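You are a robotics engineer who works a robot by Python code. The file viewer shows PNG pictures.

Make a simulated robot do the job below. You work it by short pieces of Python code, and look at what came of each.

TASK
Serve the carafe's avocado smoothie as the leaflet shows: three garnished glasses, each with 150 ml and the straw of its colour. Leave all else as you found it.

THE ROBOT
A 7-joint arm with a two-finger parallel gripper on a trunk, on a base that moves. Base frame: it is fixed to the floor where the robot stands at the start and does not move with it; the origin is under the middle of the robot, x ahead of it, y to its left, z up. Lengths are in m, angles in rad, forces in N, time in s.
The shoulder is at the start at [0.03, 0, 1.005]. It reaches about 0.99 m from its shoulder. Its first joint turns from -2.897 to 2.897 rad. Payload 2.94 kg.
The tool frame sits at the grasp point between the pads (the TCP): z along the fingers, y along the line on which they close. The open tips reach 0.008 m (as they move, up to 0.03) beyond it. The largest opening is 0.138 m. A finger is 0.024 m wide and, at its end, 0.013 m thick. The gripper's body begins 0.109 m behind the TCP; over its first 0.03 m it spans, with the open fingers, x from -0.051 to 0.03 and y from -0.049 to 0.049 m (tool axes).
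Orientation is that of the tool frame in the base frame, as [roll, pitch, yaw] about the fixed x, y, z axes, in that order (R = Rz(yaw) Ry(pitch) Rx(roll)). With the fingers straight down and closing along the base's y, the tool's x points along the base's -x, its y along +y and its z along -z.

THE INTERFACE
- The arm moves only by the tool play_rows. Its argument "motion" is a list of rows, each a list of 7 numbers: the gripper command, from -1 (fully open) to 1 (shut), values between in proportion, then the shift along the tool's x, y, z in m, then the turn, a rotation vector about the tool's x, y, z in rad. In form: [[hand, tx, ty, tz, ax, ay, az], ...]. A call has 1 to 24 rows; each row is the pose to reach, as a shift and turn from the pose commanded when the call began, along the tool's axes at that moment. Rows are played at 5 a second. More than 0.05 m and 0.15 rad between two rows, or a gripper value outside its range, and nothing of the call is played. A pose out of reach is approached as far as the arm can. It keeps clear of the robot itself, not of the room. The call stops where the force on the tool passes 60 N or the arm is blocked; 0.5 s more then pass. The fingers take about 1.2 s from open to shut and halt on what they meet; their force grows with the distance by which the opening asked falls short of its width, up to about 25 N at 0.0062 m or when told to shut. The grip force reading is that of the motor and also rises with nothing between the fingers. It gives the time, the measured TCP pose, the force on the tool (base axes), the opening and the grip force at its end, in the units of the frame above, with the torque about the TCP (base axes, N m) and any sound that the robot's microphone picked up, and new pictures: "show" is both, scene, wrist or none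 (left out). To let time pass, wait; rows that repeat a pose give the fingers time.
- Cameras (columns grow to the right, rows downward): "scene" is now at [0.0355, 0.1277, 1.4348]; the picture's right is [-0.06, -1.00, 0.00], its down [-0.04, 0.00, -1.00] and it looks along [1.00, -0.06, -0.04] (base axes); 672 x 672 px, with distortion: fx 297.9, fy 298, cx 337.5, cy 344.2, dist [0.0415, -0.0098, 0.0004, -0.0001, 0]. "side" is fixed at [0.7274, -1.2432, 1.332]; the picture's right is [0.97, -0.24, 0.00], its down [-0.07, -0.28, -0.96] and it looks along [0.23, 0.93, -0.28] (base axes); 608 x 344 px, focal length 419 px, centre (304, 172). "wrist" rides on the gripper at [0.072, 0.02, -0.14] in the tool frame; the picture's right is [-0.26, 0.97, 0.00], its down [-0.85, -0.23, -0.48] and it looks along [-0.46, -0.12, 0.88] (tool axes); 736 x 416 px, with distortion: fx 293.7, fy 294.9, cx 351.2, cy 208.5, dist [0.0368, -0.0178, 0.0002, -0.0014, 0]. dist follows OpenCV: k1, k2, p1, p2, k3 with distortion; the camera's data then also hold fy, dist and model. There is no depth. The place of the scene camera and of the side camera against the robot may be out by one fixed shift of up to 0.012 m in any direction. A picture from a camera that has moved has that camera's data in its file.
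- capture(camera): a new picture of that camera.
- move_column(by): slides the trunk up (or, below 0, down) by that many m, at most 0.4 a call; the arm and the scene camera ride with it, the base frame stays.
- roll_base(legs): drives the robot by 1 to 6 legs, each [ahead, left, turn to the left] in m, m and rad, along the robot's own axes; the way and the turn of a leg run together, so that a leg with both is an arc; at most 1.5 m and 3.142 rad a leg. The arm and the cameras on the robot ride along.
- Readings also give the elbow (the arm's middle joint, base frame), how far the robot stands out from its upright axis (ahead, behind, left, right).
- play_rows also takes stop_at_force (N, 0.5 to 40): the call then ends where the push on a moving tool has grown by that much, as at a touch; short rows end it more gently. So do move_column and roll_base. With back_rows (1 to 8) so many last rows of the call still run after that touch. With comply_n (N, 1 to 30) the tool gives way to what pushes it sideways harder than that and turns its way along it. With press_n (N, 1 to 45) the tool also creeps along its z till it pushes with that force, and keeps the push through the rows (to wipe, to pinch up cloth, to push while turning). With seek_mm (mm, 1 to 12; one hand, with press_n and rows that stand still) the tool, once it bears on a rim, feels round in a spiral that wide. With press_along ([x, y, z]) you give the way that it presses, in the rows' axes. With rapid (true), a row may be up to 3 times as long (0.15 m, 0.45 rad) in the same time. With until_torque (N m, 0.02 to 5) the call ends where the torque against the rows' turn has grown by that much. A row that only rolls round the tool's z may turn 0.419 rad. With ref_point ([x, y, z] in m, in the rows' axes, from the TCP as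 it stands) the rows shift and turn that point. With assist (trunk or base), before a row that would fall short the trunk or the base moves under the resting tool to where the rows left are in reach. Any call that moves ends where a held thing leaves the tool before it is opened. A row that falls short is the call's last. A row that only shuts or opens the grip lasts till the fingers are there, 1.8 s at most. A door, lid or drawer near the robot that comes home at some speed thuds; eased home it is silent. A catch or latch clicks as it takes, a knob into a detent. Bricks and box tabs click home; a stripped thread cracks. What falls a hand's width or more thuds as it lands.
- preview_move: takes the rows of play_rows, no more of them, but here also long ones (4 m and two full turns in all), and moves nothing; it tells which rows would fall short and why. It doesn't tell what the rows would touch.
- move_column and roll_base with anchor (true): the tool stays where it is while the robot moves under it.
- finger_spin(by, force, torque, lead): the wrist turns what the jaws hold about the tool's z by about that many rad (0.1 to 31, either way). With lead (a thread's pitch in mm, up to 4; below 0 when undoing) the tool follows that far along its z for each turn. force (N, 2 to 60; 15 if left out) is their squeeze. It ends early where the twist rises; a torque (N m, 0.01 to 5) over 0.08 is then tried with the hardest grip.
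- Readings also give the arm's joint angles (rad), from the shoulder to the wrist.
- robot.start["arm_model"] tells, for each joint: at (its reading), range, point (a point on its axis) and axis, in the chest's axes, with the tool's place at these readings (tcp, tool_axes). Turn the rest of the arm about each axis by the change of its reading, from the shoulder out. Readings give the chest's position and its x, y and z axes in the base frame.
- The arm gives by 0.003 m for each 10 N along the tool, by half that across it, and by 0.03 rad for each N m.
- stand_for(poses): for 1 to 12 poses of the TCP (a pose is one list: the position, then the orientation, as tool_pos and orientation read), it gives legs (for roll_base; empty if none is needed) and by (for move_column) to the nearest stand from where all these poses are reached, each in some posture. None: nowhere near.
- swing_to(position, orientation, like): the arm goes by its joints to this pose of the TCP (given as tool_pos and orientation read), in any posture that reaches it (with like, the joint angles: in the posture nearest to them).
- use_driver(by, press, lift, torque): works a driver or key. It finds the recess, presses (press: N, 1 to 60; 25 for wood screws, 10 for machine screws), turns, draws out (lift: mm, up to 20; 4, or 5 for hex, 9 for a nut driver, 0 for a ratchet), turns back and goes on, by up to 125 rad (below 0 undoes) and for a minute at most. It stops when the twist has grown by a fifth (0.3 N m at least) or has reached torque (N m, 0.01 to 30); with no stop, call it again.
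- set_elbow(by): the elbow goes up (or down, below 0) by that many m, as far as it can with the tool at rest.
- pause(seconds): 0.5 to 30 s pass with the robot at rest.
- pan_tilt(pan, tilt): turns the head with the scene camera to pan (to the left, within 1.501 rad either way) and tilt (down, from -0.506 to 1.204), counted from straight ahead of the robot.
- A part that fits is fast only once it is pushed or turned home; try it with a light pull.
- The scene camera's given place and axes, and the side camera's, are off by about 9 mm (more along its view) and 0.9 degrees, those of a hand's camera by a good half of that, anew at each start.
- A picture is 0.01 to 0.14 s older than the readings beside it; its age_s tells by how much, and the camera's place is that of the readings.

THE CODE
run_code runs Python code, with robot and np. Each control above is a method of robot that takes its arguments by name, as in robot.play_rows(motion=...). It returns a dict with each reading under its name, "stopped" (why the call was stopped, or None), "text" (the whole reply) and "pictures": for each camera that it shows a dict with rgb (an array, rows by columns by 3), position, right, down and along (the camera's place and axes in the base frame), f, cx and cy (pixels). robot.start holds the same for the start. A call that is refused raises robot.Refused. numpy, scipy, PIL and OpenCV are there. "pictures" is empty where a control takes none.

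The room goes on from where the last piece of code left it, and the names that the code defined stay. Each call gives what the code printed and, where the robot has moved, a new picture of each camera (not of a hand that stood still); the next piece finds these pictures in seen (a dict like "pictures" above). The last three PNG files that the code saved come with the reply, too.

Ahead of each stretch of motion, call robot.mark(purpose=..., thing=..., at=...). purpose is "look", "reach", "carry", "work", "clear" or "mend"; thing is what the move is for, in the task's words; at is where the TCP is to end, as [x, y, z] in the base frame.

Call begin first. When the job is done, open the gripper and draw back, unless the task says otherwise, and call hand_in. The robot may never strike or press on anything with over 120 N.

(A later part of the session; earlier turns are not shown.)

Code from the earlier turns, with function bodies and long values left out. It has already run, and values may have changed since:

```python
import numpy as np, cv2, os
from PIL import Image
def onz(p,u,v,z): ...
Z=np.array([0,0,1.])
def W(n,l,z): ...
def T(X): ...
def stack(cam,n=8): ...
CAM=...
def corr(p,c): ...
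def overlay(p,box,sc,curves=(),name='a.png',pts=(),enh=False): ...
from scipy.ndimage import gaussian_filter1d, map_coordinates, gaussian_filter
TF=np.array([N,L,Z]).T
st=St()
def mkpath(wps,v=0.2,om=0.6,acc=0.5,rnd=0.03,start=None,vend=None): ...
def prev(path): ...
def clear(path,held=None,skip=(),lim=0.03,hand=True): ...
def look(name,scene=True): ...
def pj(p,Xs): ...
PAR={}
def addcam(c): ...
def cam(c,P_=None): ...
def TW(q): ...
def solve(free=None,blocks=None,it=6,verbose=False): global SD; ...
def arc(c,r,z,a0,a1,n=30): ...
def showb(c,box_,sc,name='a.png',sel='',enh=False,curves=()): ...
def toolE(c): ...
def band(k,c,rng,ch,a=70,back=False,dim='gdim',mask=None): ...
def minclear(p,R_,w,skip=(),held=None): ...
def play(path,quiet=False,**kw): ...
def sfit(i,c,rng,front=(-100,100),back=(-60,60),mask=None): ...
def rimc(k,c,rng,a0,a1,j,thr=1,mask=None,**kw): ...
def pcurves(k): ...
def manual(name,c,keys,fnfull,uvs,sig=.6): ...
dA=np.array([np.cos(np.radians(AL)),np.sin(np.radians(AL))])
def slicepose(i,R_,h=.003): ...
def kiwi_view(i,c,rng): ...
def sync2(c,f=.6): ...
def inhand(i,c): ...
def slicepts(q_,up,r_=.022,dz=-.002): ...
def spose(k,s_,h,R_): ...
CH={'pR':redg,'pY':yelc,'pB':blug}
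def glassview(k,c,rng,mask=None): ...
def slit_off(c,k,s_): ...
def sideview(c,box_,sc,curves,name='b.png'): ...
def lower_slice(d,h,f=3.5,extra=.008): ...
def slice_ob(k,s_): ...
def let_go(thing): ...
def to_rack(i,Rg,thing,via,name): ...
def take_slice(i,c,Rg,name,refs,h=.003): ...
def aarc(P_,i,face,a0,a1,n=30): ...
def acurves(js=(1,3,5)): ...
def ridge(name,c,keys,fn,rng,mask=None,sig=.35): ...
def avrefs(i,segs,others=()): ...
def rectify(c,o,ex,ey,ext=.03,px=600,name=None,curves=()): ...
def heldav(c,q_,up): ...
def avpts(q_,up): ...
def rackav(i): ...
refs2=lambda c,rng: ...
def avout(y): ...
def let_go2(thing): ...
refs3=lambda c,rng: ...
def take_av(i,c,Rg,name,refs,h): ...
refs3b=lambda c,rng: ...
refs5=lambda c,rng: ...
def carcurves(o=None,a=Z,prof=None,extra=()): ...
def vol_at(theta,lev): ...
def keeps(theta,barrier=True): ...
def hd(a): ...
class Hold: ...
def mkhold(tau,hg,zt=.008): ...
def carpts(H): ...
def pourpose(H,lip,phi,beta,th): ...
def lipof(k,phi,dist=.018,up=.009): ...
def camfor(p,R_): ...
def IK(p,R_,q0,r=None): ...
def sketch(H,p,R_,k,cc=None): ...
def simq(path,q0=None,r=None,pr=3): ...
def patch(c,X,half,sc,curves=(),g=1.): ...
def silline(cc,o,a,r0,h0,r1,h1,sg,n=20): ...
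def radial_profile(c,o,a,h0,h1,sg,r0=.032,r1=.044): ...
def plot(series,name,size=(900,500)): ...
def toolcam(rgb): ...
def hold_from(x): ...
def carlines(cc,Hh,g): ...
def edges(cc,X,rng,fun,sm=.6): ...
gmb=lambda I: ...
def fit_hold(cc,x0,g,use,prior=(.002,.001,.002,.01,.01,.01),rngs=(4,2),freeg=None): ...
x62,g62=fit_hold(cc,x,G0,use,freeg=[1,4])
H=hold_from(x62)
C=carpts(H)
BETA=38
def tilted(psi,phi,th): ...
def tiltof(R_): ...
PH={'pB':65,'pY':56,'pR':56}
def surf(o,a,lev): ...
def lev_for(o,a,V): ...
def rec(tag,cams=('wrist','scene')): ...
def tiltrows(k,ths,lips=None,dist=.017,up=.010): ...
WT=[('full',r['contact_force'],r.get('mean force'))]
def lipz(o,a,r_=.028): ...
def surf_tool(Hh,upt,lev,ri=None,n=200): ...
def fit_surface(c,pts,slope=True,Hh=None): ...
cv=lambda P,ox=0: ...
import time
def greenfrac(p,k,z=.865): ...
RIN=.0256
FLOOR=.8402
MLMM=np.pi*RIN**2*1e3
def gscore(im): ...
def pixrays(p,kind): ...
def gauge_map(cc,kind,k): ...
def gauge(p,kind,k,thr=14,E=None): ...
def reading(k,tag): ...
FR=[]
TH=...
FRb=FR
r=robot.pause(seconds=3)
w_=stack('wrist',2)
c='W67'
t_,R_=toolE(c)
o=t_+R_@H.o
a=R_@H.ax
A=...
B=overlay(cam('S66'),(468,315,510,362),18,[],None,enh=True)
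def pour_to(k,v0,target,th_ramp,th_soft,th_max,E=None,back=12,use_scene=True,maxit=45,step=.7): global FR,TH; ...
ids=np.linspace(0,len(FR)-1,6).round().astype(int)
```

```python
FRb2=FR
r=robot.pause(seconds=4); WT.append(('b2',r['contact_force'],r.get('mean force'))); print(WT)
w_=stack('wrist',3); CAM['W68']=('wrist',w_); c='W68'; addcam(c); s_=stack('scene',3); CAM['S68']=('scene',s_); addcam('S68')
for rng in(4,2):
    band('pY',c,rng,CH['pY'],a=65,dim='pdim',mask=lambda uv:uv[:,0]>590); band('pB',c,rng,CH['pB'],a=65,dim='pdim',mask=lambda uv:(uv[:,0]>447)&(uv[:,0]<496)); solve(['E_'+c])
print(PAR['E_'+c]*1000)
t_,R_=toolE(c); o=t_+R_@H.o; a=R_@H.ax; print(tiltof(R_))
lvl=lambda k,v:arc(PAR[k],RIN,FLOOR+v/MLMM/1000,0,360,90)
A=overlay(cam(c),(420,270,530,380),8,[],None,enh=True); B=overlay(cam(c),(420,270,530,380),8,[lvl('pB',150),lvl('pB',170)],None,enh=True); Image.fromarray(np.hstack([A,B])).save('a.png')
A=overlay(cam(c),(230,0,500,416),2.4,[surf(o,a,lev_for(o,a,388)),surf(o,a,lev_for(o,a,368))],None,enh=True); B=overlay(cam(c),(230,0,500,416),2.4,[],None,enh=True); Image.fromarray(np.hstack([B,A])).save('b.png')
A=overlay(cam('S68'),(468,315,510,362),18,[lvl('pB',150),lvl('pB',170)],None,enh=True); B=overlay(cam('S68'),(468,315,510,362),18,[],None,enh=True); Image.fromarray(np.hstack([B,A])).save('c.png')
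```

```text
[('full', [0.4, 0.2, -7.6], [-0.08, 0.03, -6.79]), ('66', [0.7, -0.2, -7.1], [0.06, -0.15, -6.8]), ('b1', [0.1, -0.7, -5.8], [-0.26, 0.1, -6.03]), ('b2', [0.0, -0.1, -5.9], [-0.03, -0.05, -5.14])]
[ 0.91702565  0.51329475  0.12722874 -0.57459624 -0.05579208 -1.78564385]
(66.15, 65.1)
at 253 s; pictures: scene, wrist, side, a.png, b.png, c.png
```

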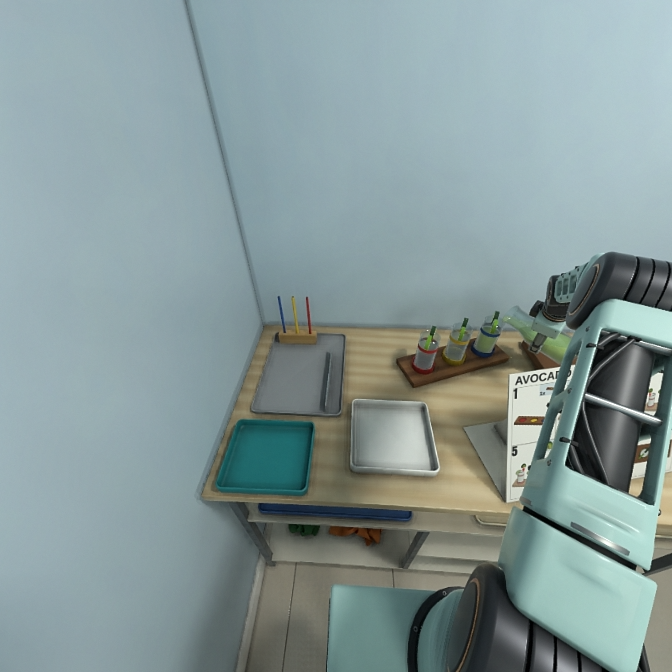

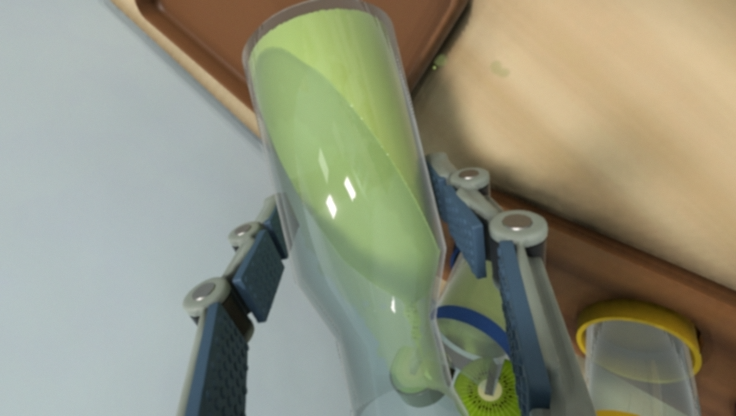

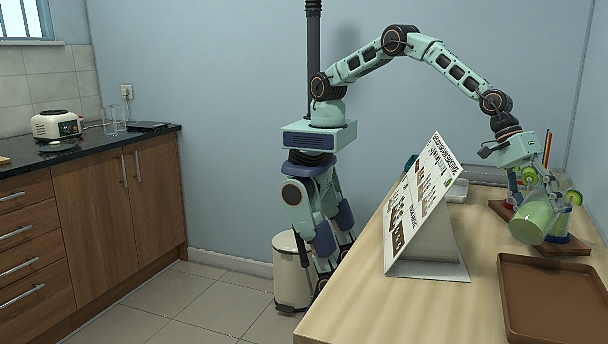

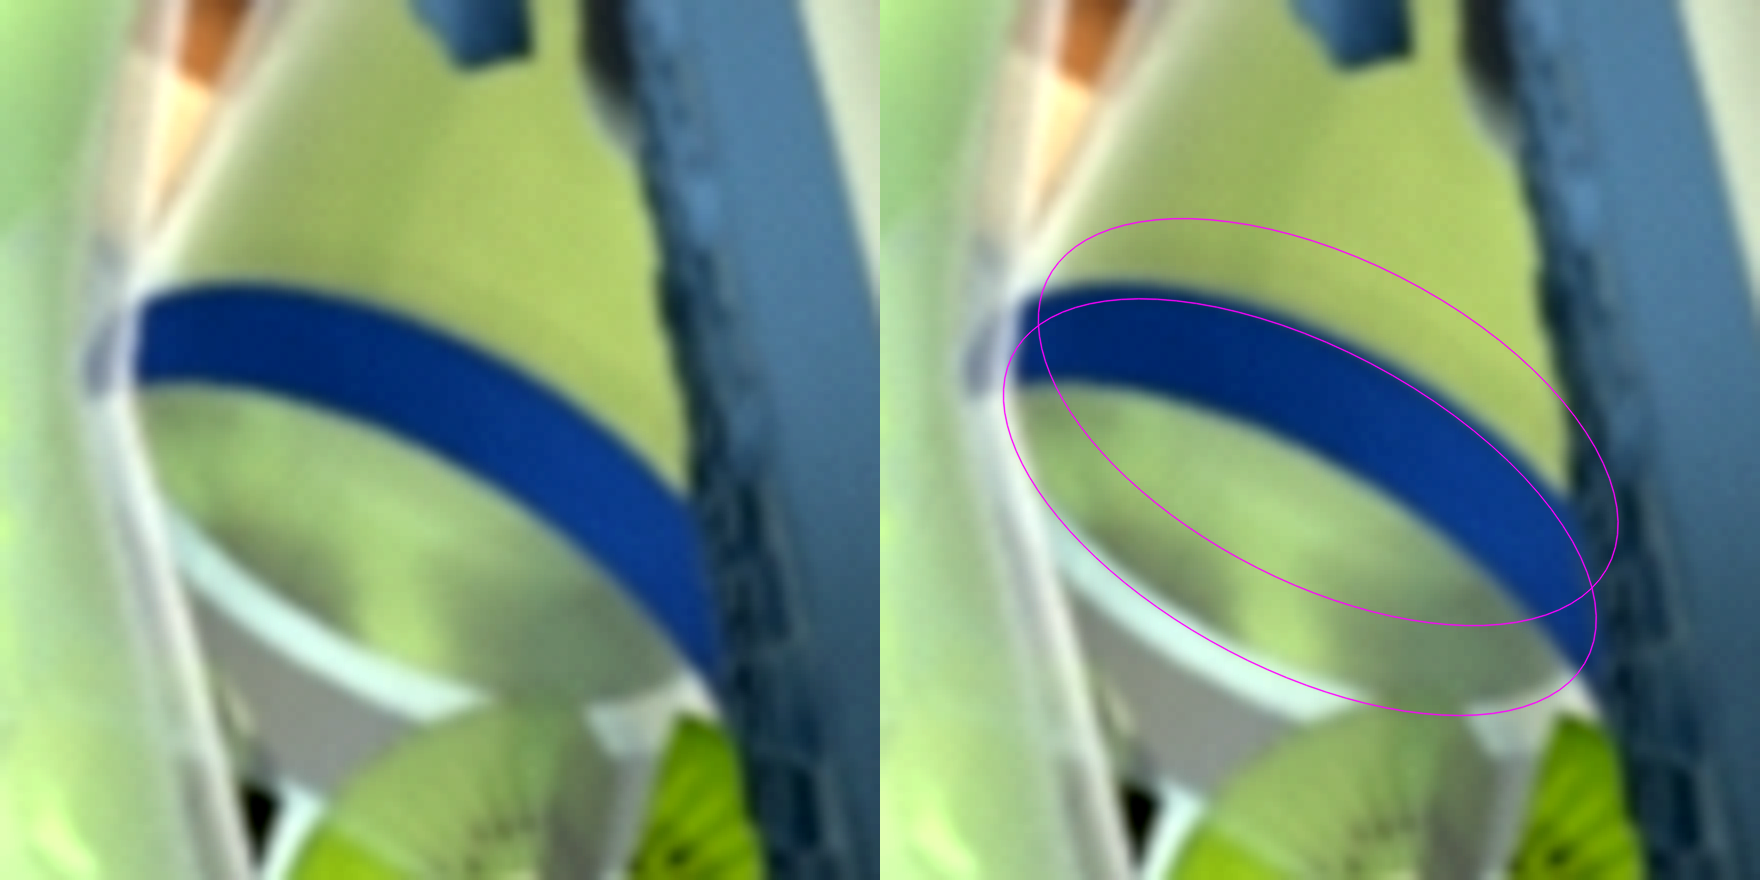

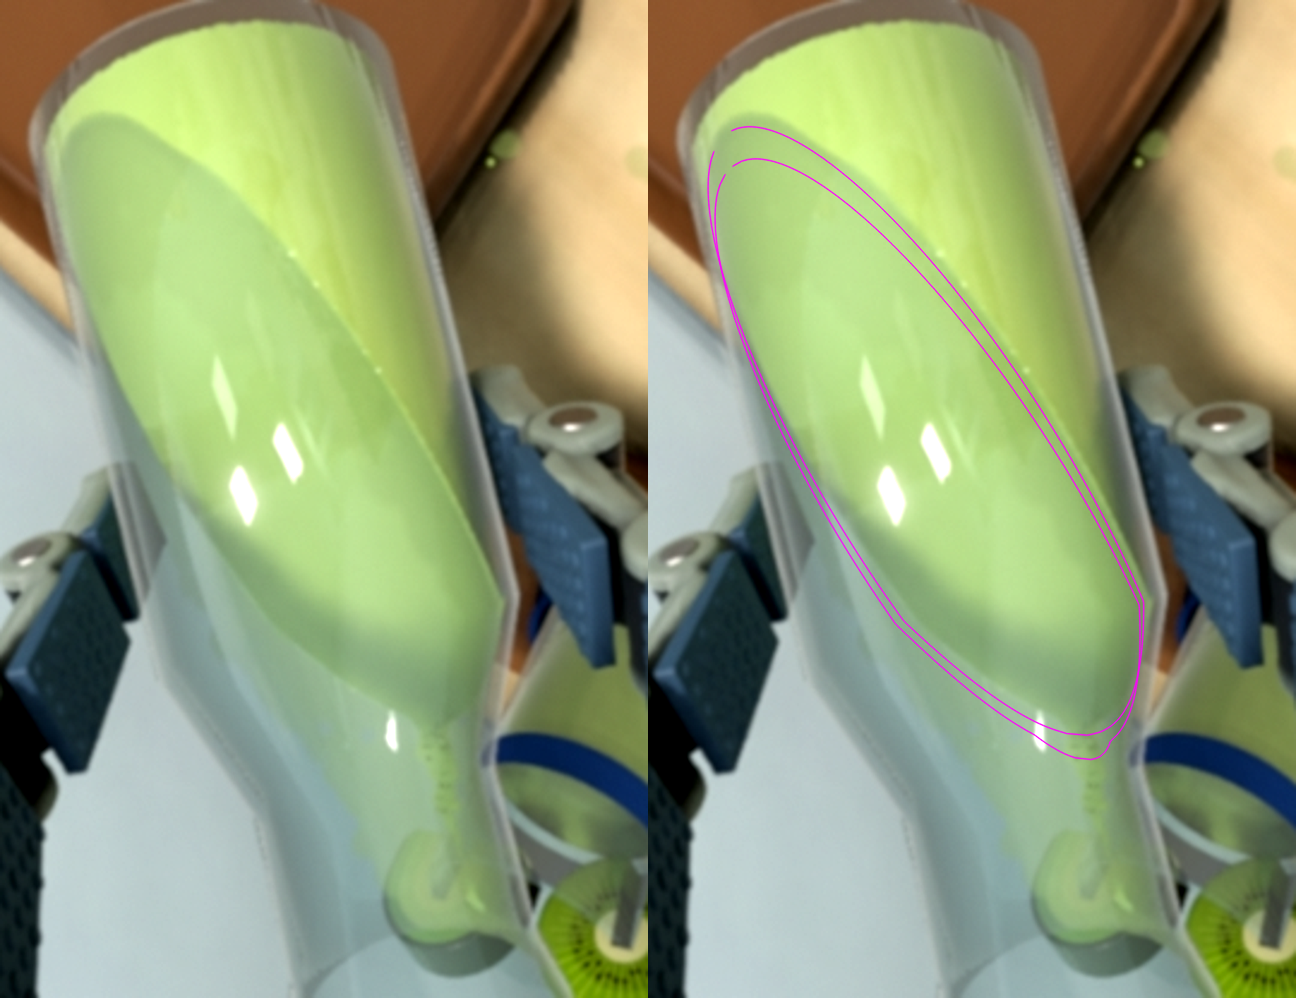

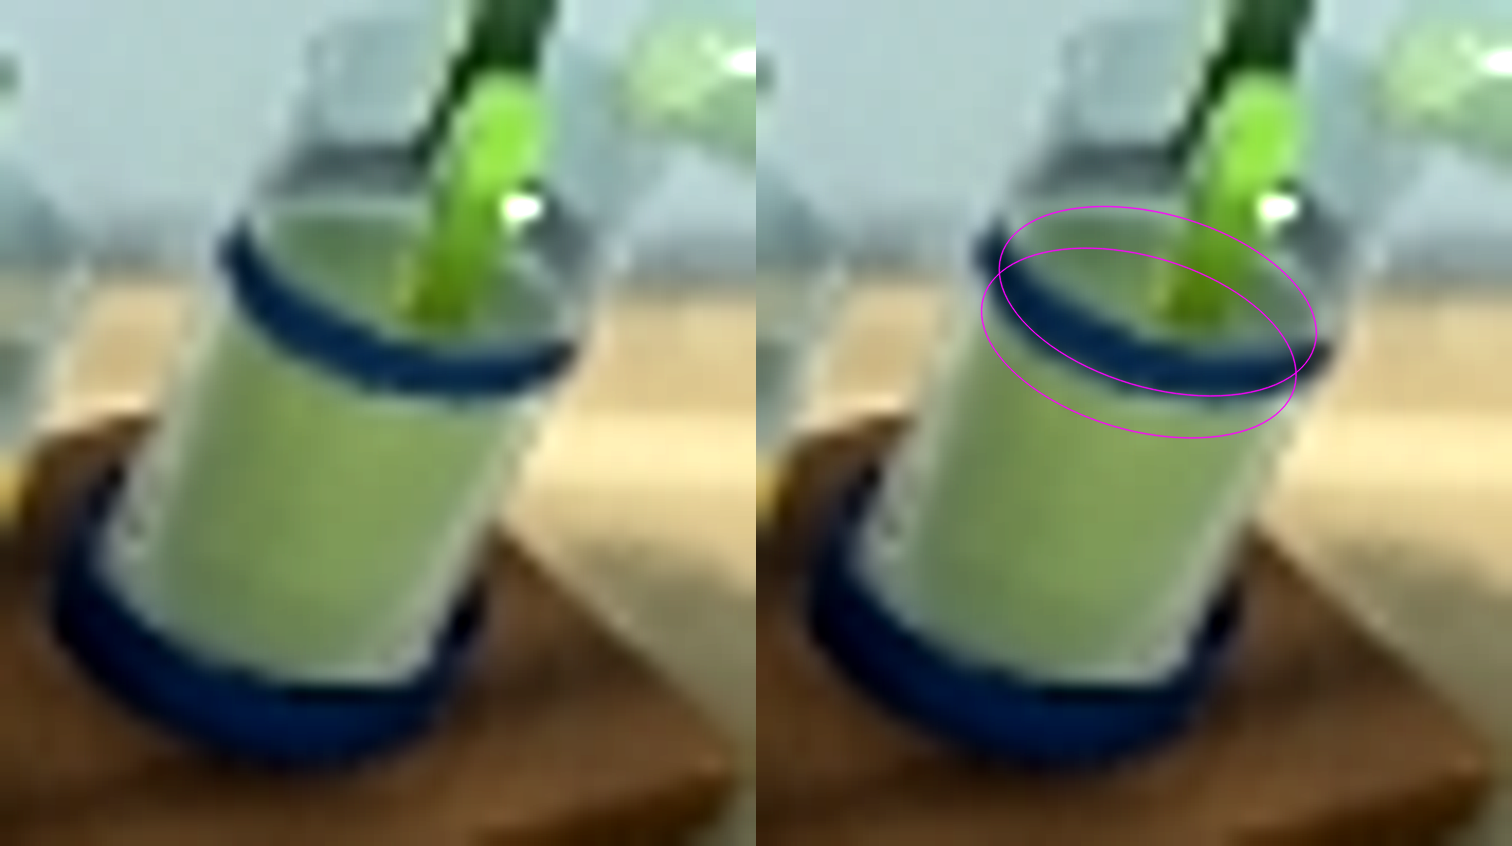

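```python
def gscore(im):
    im=gaussian_filter(im.astype(float),(.8,.8,0)); m=im.mean(-1)+10; return np.minimum((2*im[...,1]-im[...,0]-im[...,2])/m,.14+4*(im[...,1]-im[...,0])/m)
def gauge2(p,kind,k,thr=.17,E=None,dbg=False):
    cc=corr(p,PAR['C_'+kind])
    if E is not None: cc=corr(cc,E)
    (x0,y0,x1,y1),zo,zi,ok=gauge_map(cc,kind,k); S=gscore(cc['rgb'][y0:y1,x0:x1]); V=(zo-FLOOR)*1000*MLMM
    if dbg: return V[ok],S[ok],S,ok
    g=S[ok]>thr; z=V[ok]; i=np.argsort(z); z=z[i]; g=g[i]
    err=np.r_[0,np.cumsum(~g)]+np.r_[np.cumsum(g[::-1])[::-1],0]; j=err.argmin()
    return (0. if j==0 else round(float(z[min(j,len(z)-1)]),1)),round(float(err[j]/len(z)),3)
Eb=PAR['E_W68']
print([gauge2(d['wrist'],'wrist','pB',E=Eb) for d in FRb]); print([gauge2(d['wrist'],'wrist','pB',E=Eb) for d in FRb2]); print(gauge2(CAM['W68'][1],'wrist','pB',E=Eb),gauge2(CAM['W67'][1],'wrist','pB',E=Eb),gauge2(CAM['W65'][1],'wrist','pB',E=Eb))
print([gauge2(d['scene'],'scene','pB')[0] for d in FRb2])
ser=[]; cols=[(0,0,0),(255,0,0),(0,160,0),(0,0,255),(200,120,0),(160,0,160)]
for d,col in zip([CAM['W65'][1]]+[FRb2[i]['wrist'] for i in(0,7,12,16,20)],cols):
    V,S,_,_=gauge2(d,'wrist','pB',E=Eb,dbg=True); b=np.arange(0,200,3.); ser.append((b,np.array([np.median(S[abs(V-x)<1.6]) if (abs(V-x)<1.6).sum()>3 else np.nan for x in b]),col))
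plot(ser,'a.png',(1200,600))
print([k for k in CAM][:14])
```

```text
[(186.7, 0.337), (146.8, 0.327), (186.8, 0.284), (144.8, 0.266), (147.3, 0.243), (144.6, 0.209), (149.4, 0.187), (144.8, 0.189), (147.2, 0.156), (145.6, 0.159), (147.1, 0.153), (148.2, 0.155), (147.0, 0.149), (144.7, 0.132), (142.4, 0.138), (144.7, 0.143), (144.8, 0.127), (144.9, 0.132), (147.3, 0.124), (145.0, 0.137), (143.5, 0.127), (145.0, 0.126)]
[(146.5, 0.102), (149.2, 0.103), (152.6, 0.115), (175.9, 0.109), (182.9, 0.064), (170.4, 0.101), (153.0, 0.103), (174.7, 0.114), (156.5, 0.097), (166.5, 0.055), (171.8, 0.06), (162.0, 0.077), (163.8, 0.065), (160.7, 0.062), (164.2, 0.016), (171.8, 0.012), (166.9, 0.01), (170.3, 0.007), (168.5, 0.006), (170.2, 0.002), (170.2, 0.004)]
(170.6, 0.005) (111.3, 0.178) (0.0, 0.072)
[163.5, 169.4, 104.3, 258.7, 258.8, 258.7, 258.7, 258.6, 258.9, 258.9, 258.9, 258.8, 258.8, 258.8, 258.9, 258.9, 258.8, 258.8, 258.8, 258.7, 258.8]
['S0', 'S1', 'S2', 'W0', 'W1', 'W2', 'D', 'W3', 'S3', 'W4', 'W5', 'S5', 'W6', 'W7']
at 253 s; pictures: a.png
```

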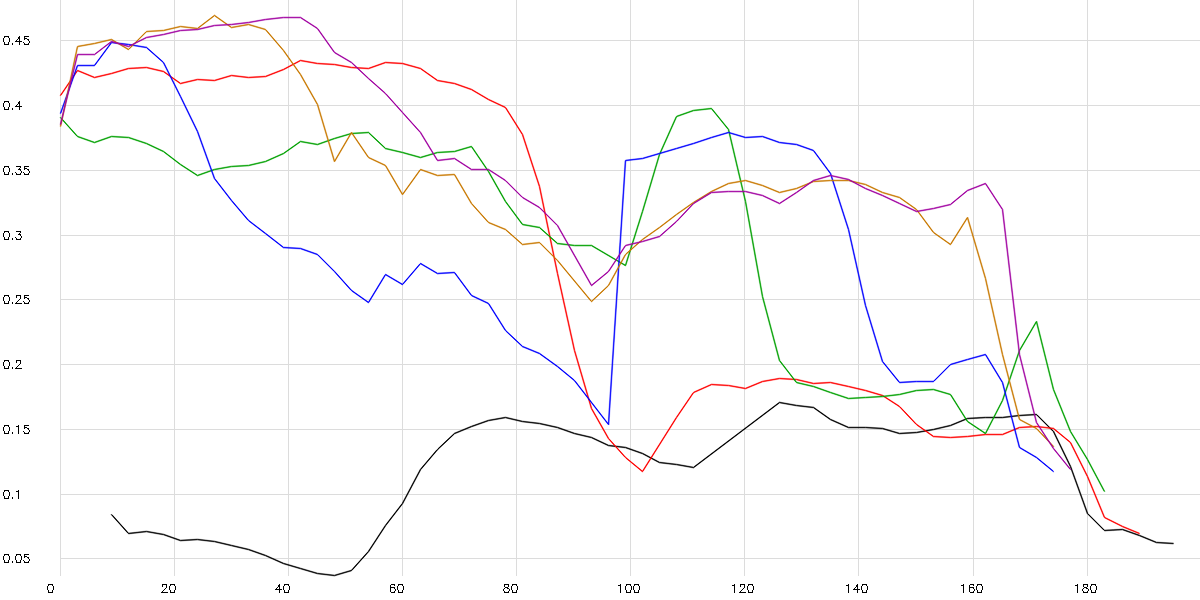

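```python
def gauge3(p,k,E=None,kind='wrist'):
    V,S,_,_=gauge2(p,kind,k,E=E,dbg=True); i=np.argsort(V); V=V[i]; S=S[i]; b=np.arange(0,186,1.5)
    lo=np.searchsorted(V,b-1.6); hi=np.searchsorted(V,b+1.6); P=np.array([np.percentile(S[l_:h_],45) if h_-l_>4 else np.nan for l_,h_ in zip(lo,hi)]); ok=np.isfinite(P)
    P=np.interp(b,b[ok],P[ok]); best=0.
    for j in range(4,len(b)-5):
        pre_=P[max(j-7,0):j-1].mean(); post=P[j+2:j+7].mean()
        if pre_>.27 and pre_-post>.08 and P[j+3:j+20].mean()<.235:
            mid=(pre_+post)/2
            if P[j]>=mid>P[j+1]: best=b[j]+1.5*(P[j]-mid)/(P[j]-P[j+1])
    return round(float(best),1)
t0=time.time(); print([gauge3(d['wrist'],'pB',Eb) for d in FRb]); print([gauge3(d['wrist'],'pB',Eb) for d in FRb2]); print([gauge3(CAM[c_][1],'pB',PAR['E_'+c_]) for c_ in('W65','W67','W68')],(time.time()-t0)/46)
best=[]
for k in CAM:
    p=CAM[k][1]; q=pj(corr(p,PAR['C_'+CAM[k][0]]),TW(np.array([PAR[x] for x in('leafTL','leafTR','leafBR','leafBL')])))
    if (q>-20).all() and (q<np.array(p['rgb'].shape[1::-1])+20).all() and (W(1.2,.5,.95)-p['position'])@np.array(p['along'])>0: best.append((k,round(cv2.contourArea(q.astype(np.float32)))))
print(best)
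```

```text
[36.6, 45.4, 46.8, 53.0, 56.2, 60.3, 62.4, 65.1, 66.7, 67.9, 72.0, 72.1, 75.6, 76.9, 78.6, 82.6, 82.8, 83.1, 85.8, 85.7, 85.9, 89.2]
[85.9, 87.3, 91.6, 96.6, 112.8, 111.8, 113.2, 120.7, 123.5, 134.3, 136.7, 138.4, 139.5, 141.6, 160.6, 170.3, 163.5, 167.2, 162.8, 166.1, 166.6]
[0.0, 84.2, 164.4] 0.038968293563179345
[('S0', 7928), ('S1', 28901), ('S2', 21373), ('W2', 29675), ('D', 4787), ('S3', 21384), ('S5', 21393), ('D7', 4787), ('S9', 21385), ('S11', 21396), ('S14', 21385), ('S17', 21383), ('S22', 21383), ('S24', 21392), ('S27', 21386), ('S29', 21390), ('S32', 21384), ('S34', 21393), ('S35', 21402), ('S36', 21380), ('S37', 21386), ('S39', 21385), ('S41', 21384), ('S43', 21392), ('S45', 21384), ('S47', 21391), ('S48', 21384), ('S50', 21382), ('S52', 21389), ('S54', 21390), ('S56', 21385), ('S58', 21393), ('S60', 21383), ('S61', 21389)]
at 253 s; pictures: none, as the robot has not moved
```

```python
def leaf(c,px=1500):
    TL,TR,BL=[W(*PAR[x]) for x in('leafTL','leafTR','leafBL')]; u=np.linspace(0,1,px); v=np.linspace(0,1,int(px*.72)); U,V=np.meshgrid(u,v)
    X=TL+U.reshape(-1,1)*(TR-TL)+V.reshape(-1,1)*(BL-TL); cc=cam(c) if 'E_'+c in PAR else corr(CAM[c][1],PAR['C_'+CAM[c][0]]); uv=pj(cc,X).astype(np.float32).reshape(len(v),px,2)
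    return cv2.remap(cc['rgb'],uv[...,0],uv[...,1],cv2.INTER_CUBIC)
Image.fromarray(leaf('W2')).save('a.png'); Image.fromarray(leaf('S1')).save('b.png')
```

```text
at 253 s; pictures: a.png, b.png
```

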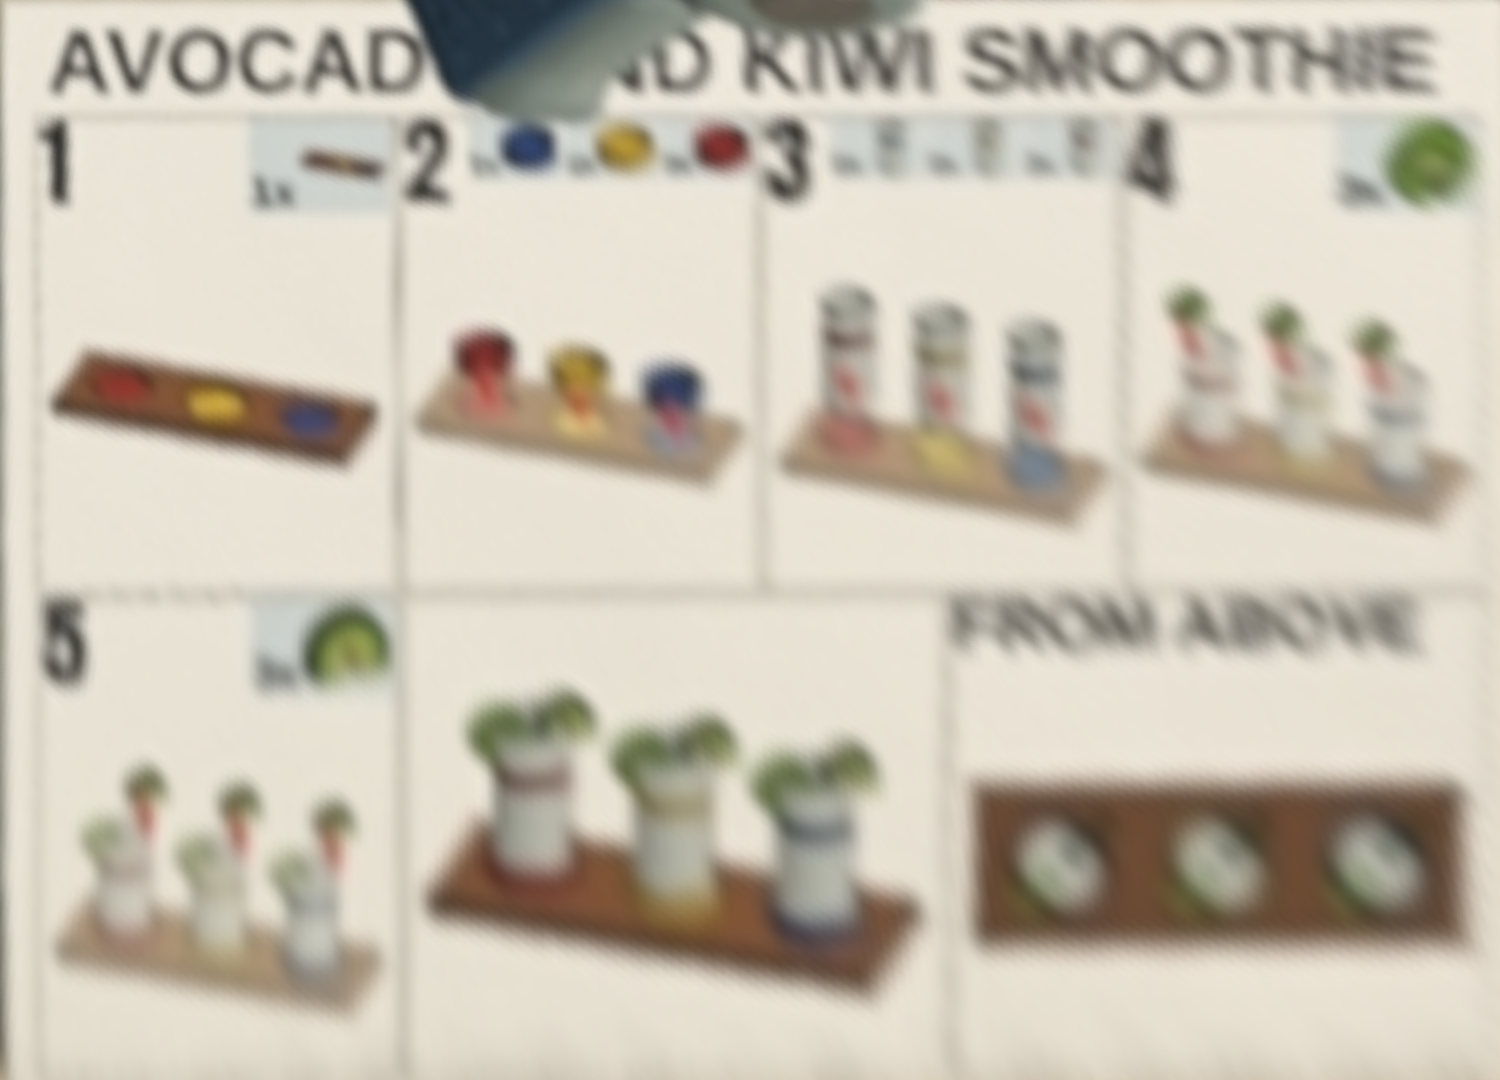

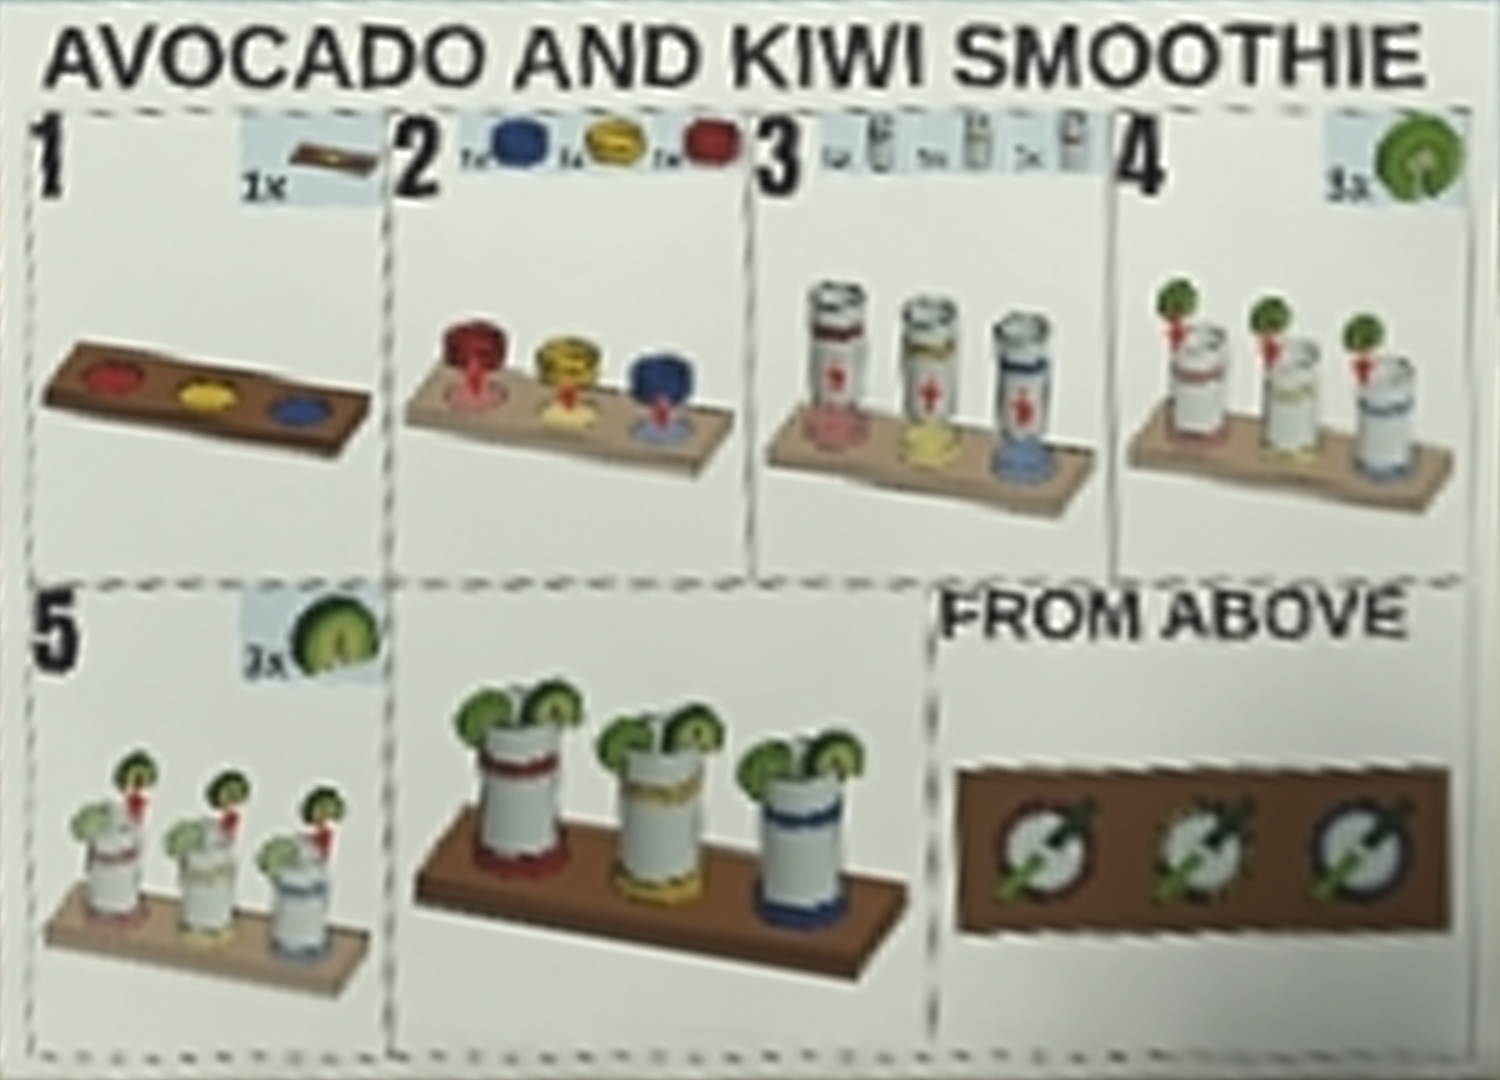

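```python
def transfer(k0,k1,th0,th1,lift=.05):
    l0=lipof(k0,PH[k0],.017,.010); l1=lipof(k1,PH[k1],.017,.010); dA3=W(*dA,0)
    wps=[(*pourpose(H,l0+Z*.03-hd(PH[k0])*.004,PH[k0],BETA,th0-2),0),(*pourpose(H,l0+Z*lift-dA3*.06-hd(PH[k0])*.002,(PH[k0]+PH[k1])/2,BETA,th0-2),0),
         (*pourpose(H,l1+Z*lift*.9-hd(PH[k1])*.025-dA3*.003,PH[k1],BETA,th0),0),(*pourpose(H,l1+Z*.008,PH[k1],BETA,th1),0)]
    path=mkpath(wps,v=.09,om=.3,acc=.2,rnd=.025)
    clear([(p,R_,.079) for p,R_,_ in path],C,lim=.05); prev(path); return path
path=transfer('pB','pY',66,68); qs=simq(path,pr=3)
for th in(68,75,80,86,90): print(th,minclear(*tiltrows('pY',[th])[0][:2],.079,held=C),minclear(*tiltrows('pY',[th])[0][:2],.079,held=C,skip=('gYp','kY','aY')))
Image.fromarray(np.hstack([sketch(H,*tiltrows('pY',[th])[0][:2],'pY') for th in(78,87)])).save('a.png')
```

```text
clear: {'kY': (np.float64(10.8), 12.0, [-0.106, 0.024, -0.034]), 'kB': (np.float64(13.6), 0.0, [-0.108, 0.021, -0.03]), 'aY': (np.float64(13.8), 12.0, [-0.111, 0.014, -0.025]), 'aB': (np.float64(14.3), 0.0, [-0.111, 0.014, -0.025]), 'gYp': (np.float64(16.0), 12.0, [-0.095, 0.016, -0.022]), 'gBp': (np.float64(16.7), 0.0, [-0.101, 0.016, -0.024]), 'leaflet': (np.float64(27.5), 6.0, [0.075, 0.02, -0.152])} rows 13
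preview: every row is in reach
0 [ 0.52  1.03  0.02  1.09 -0.28  0.45 -1.12] 0.646
3 [ 0.52  0.89  0.01  1.27 -0.28  0.41 -1.08] 0.616
6 [ 0.46  0.77 -0.04  1.48 -0.41  0.35 -0.85] 0.574
9 [ 0.31  0.73 -0.11  1.57 -0.61  0.37 -0.52] 0.553
12 [ 0.22  0.8  -0.14  1.55 -0.71  0.38 -0.36] 0.559
68 (np.float64(8.2), 'gYp') (np.float64(13.6), 'kB')
75 (np.float64(9.6), 'gYp') (np.float64(13.5), 'kB')
80 (np.float64(9.2), 'kY') (np.float64(13.4), 'kB')
86 (np.float64(8.3), 'kY') (np.float64(14.6), 'kB')
90 (np.float64(7.6), 'kY') (np.float64(16.1), 'kB')
at 253 s; pictures: scene, wrist, side, a.png
```

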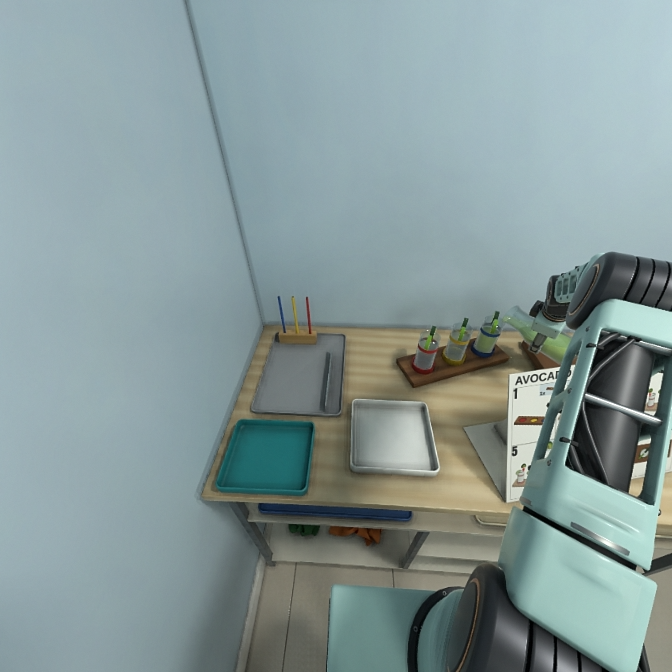

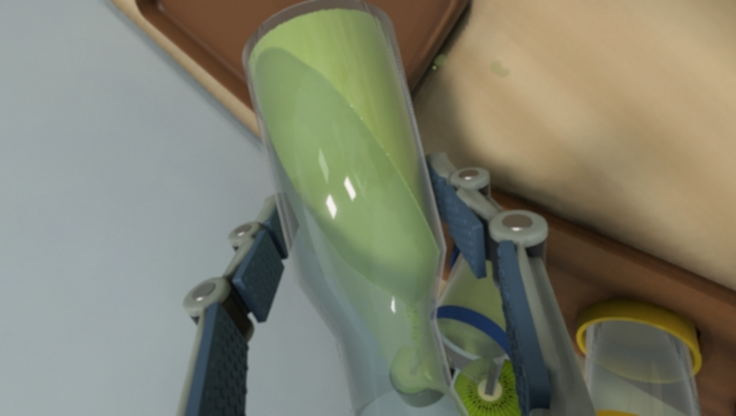

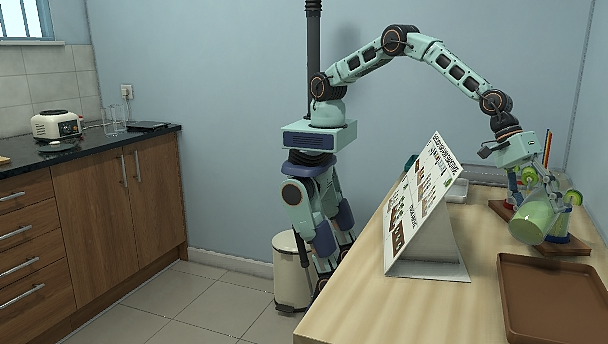

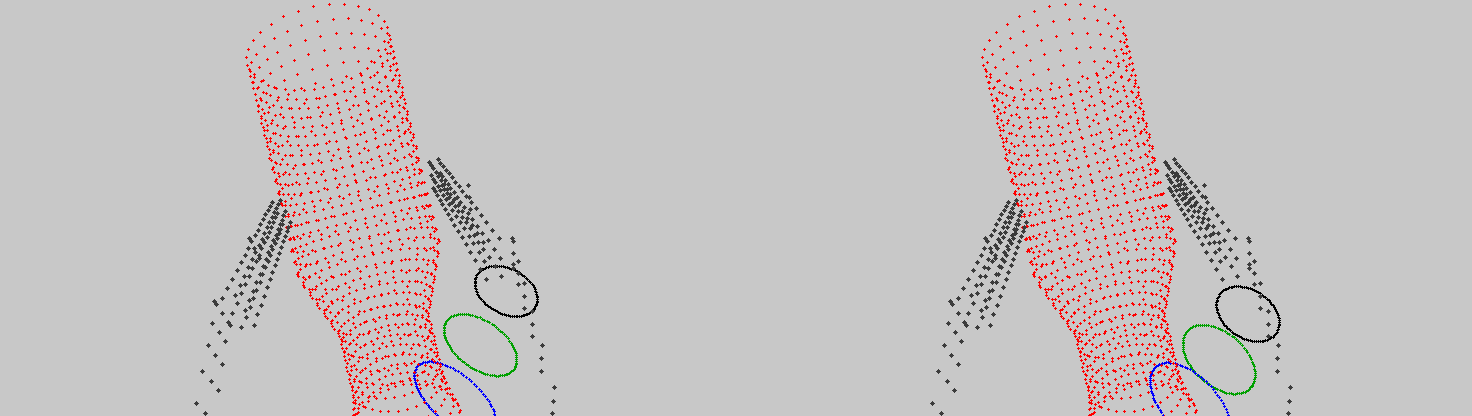

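```python
WM=np.zeros((416,736),np.uint8); cv2.fillPoly(WM,[np.array([(448,250),(469,272),(478,282),(491,282),(499,295),(504,335),(510,375),(514,415),(470,415),(456,378),(449,352),(441,320),(444,285)],np.int32)],1); WM=WM>0
for k,ths in(('pY',(78,83,87)),('pR',(87,92,97))):
    for th in ths:
        cc=camfor(*tiltrows(k,[th])[0][:2]); b_,zo,zi,ok=gauge_map(cc,'wrist',k); V=(zo[ok]-FLOOR)*1000*MLMM; print(k,th,np.histogram(V,np.arange(0,190,10))[0])
robot.mark(purpose='carry',thing='carafe',at=list(path[-1][0]))
r=play(path); TH=68
w_=stack('wrist',3); CAM['W69']=('wrist',w_); c='W69'; addcam(c); s_=stack('scene',2); CAM['S69']=('scene',s_); addcam('S69'); sd_=stack('side',4)
for rng in(4,2):
    band('pR',c,rng,CH['pR'],a=65,dim='pdim',mask=lambda uv:uv[:,0]>590); band('pY',c,rng,CH['pY'],a=65,dim='pdim',mask=lambda uv:(uv[:,0]>447)&(uv[:,0]<496)); solve(['E_'+c])
print(PAR['E_'+c]*1000); t_,R_=toolE(c); o=t_+R_@H.o; a=R_@H.ax; print(tiltof(R_),(t_-st.p)@TF*1000, gauge3(w_,'pY',PAR['E_'+c]))
x69,_=fit_hold(toolcam(w_['rgb']),x62,g62,['body1','body-1','sh-1','neck1','floor','mouth']); print((x69-x62).round(4))
showb(c,(200,150,736,416),3.2,'a.png',curves=pcurves('pY')+pcurves('pB')+[lvl('pB',150),lvl('pB',166),surf(o,a,lev_for(o,a,365))])
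p_=dict(cam('D')); p_['rgb']=sd_['rgb']; Image.fromarray(np.hstack([overlay(p_,(520,170,590,250),10,[],None),overlay(p_,(520,170,590,250),10,[lvl('pB',150),lvl('pB',166)]+pcurves('pB')[2:3],None)])).save('b.png')
```

```text
pY 78 [505 126 139 153 166 121  59  33  20  43 150 203 198 188 178 175 119  65]
pY 83 [630 123 135 137  71  43  28  17  92 161 186 174 173 169 158 154  81  32]
pY 87 [648 124 106  54  36  26  27 102 156 167 155 159 156 154 146 131  52   6]
pR 87 [648 124 106  54  36  26  27 102 156 167 155 159 156 154 146 131  52   6]
pR 92 [636  53  39  28  20  81 129 150 137 139 137 144 139 133 133  88   9   0]
pR 97 [515  29  21  67 110 129 116 121 125 124 126 125 119 118 119  18   0   0]
t 256.5 | tcp [1.4135 0.6115 0.9768] | F [0.6, -0.2, -4.7] | M [0.05, -0.06, 0.0] | w 0.0792 25.1 | q [0.084, 0.824, -0.344, 1.548, -0.354, 0.325, -0.628] | elbow [1.0765 0.8724 1.4107] []
[ 0.08038969 -0.27009906 -1.64919437 -0.07501599  0.8056064  -0.02175571]
(67.93, 55.9) [-0.83837794 -0.16329895  1.32665413] 0.0
{'body1': (18, -0.09), 'body-1': (20, 0.09), 'sh-1': (18, -0.83), 'neck1': (19, 0.04), 'floor': (25, 0.05), 'mouth': (25, -0.14)}
[-0.0004  0.0003 -0.0007  0.0005  0.0049 -0.0009]
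at 257 s; pictures: scene, wrist, side, a.png, b.png
```

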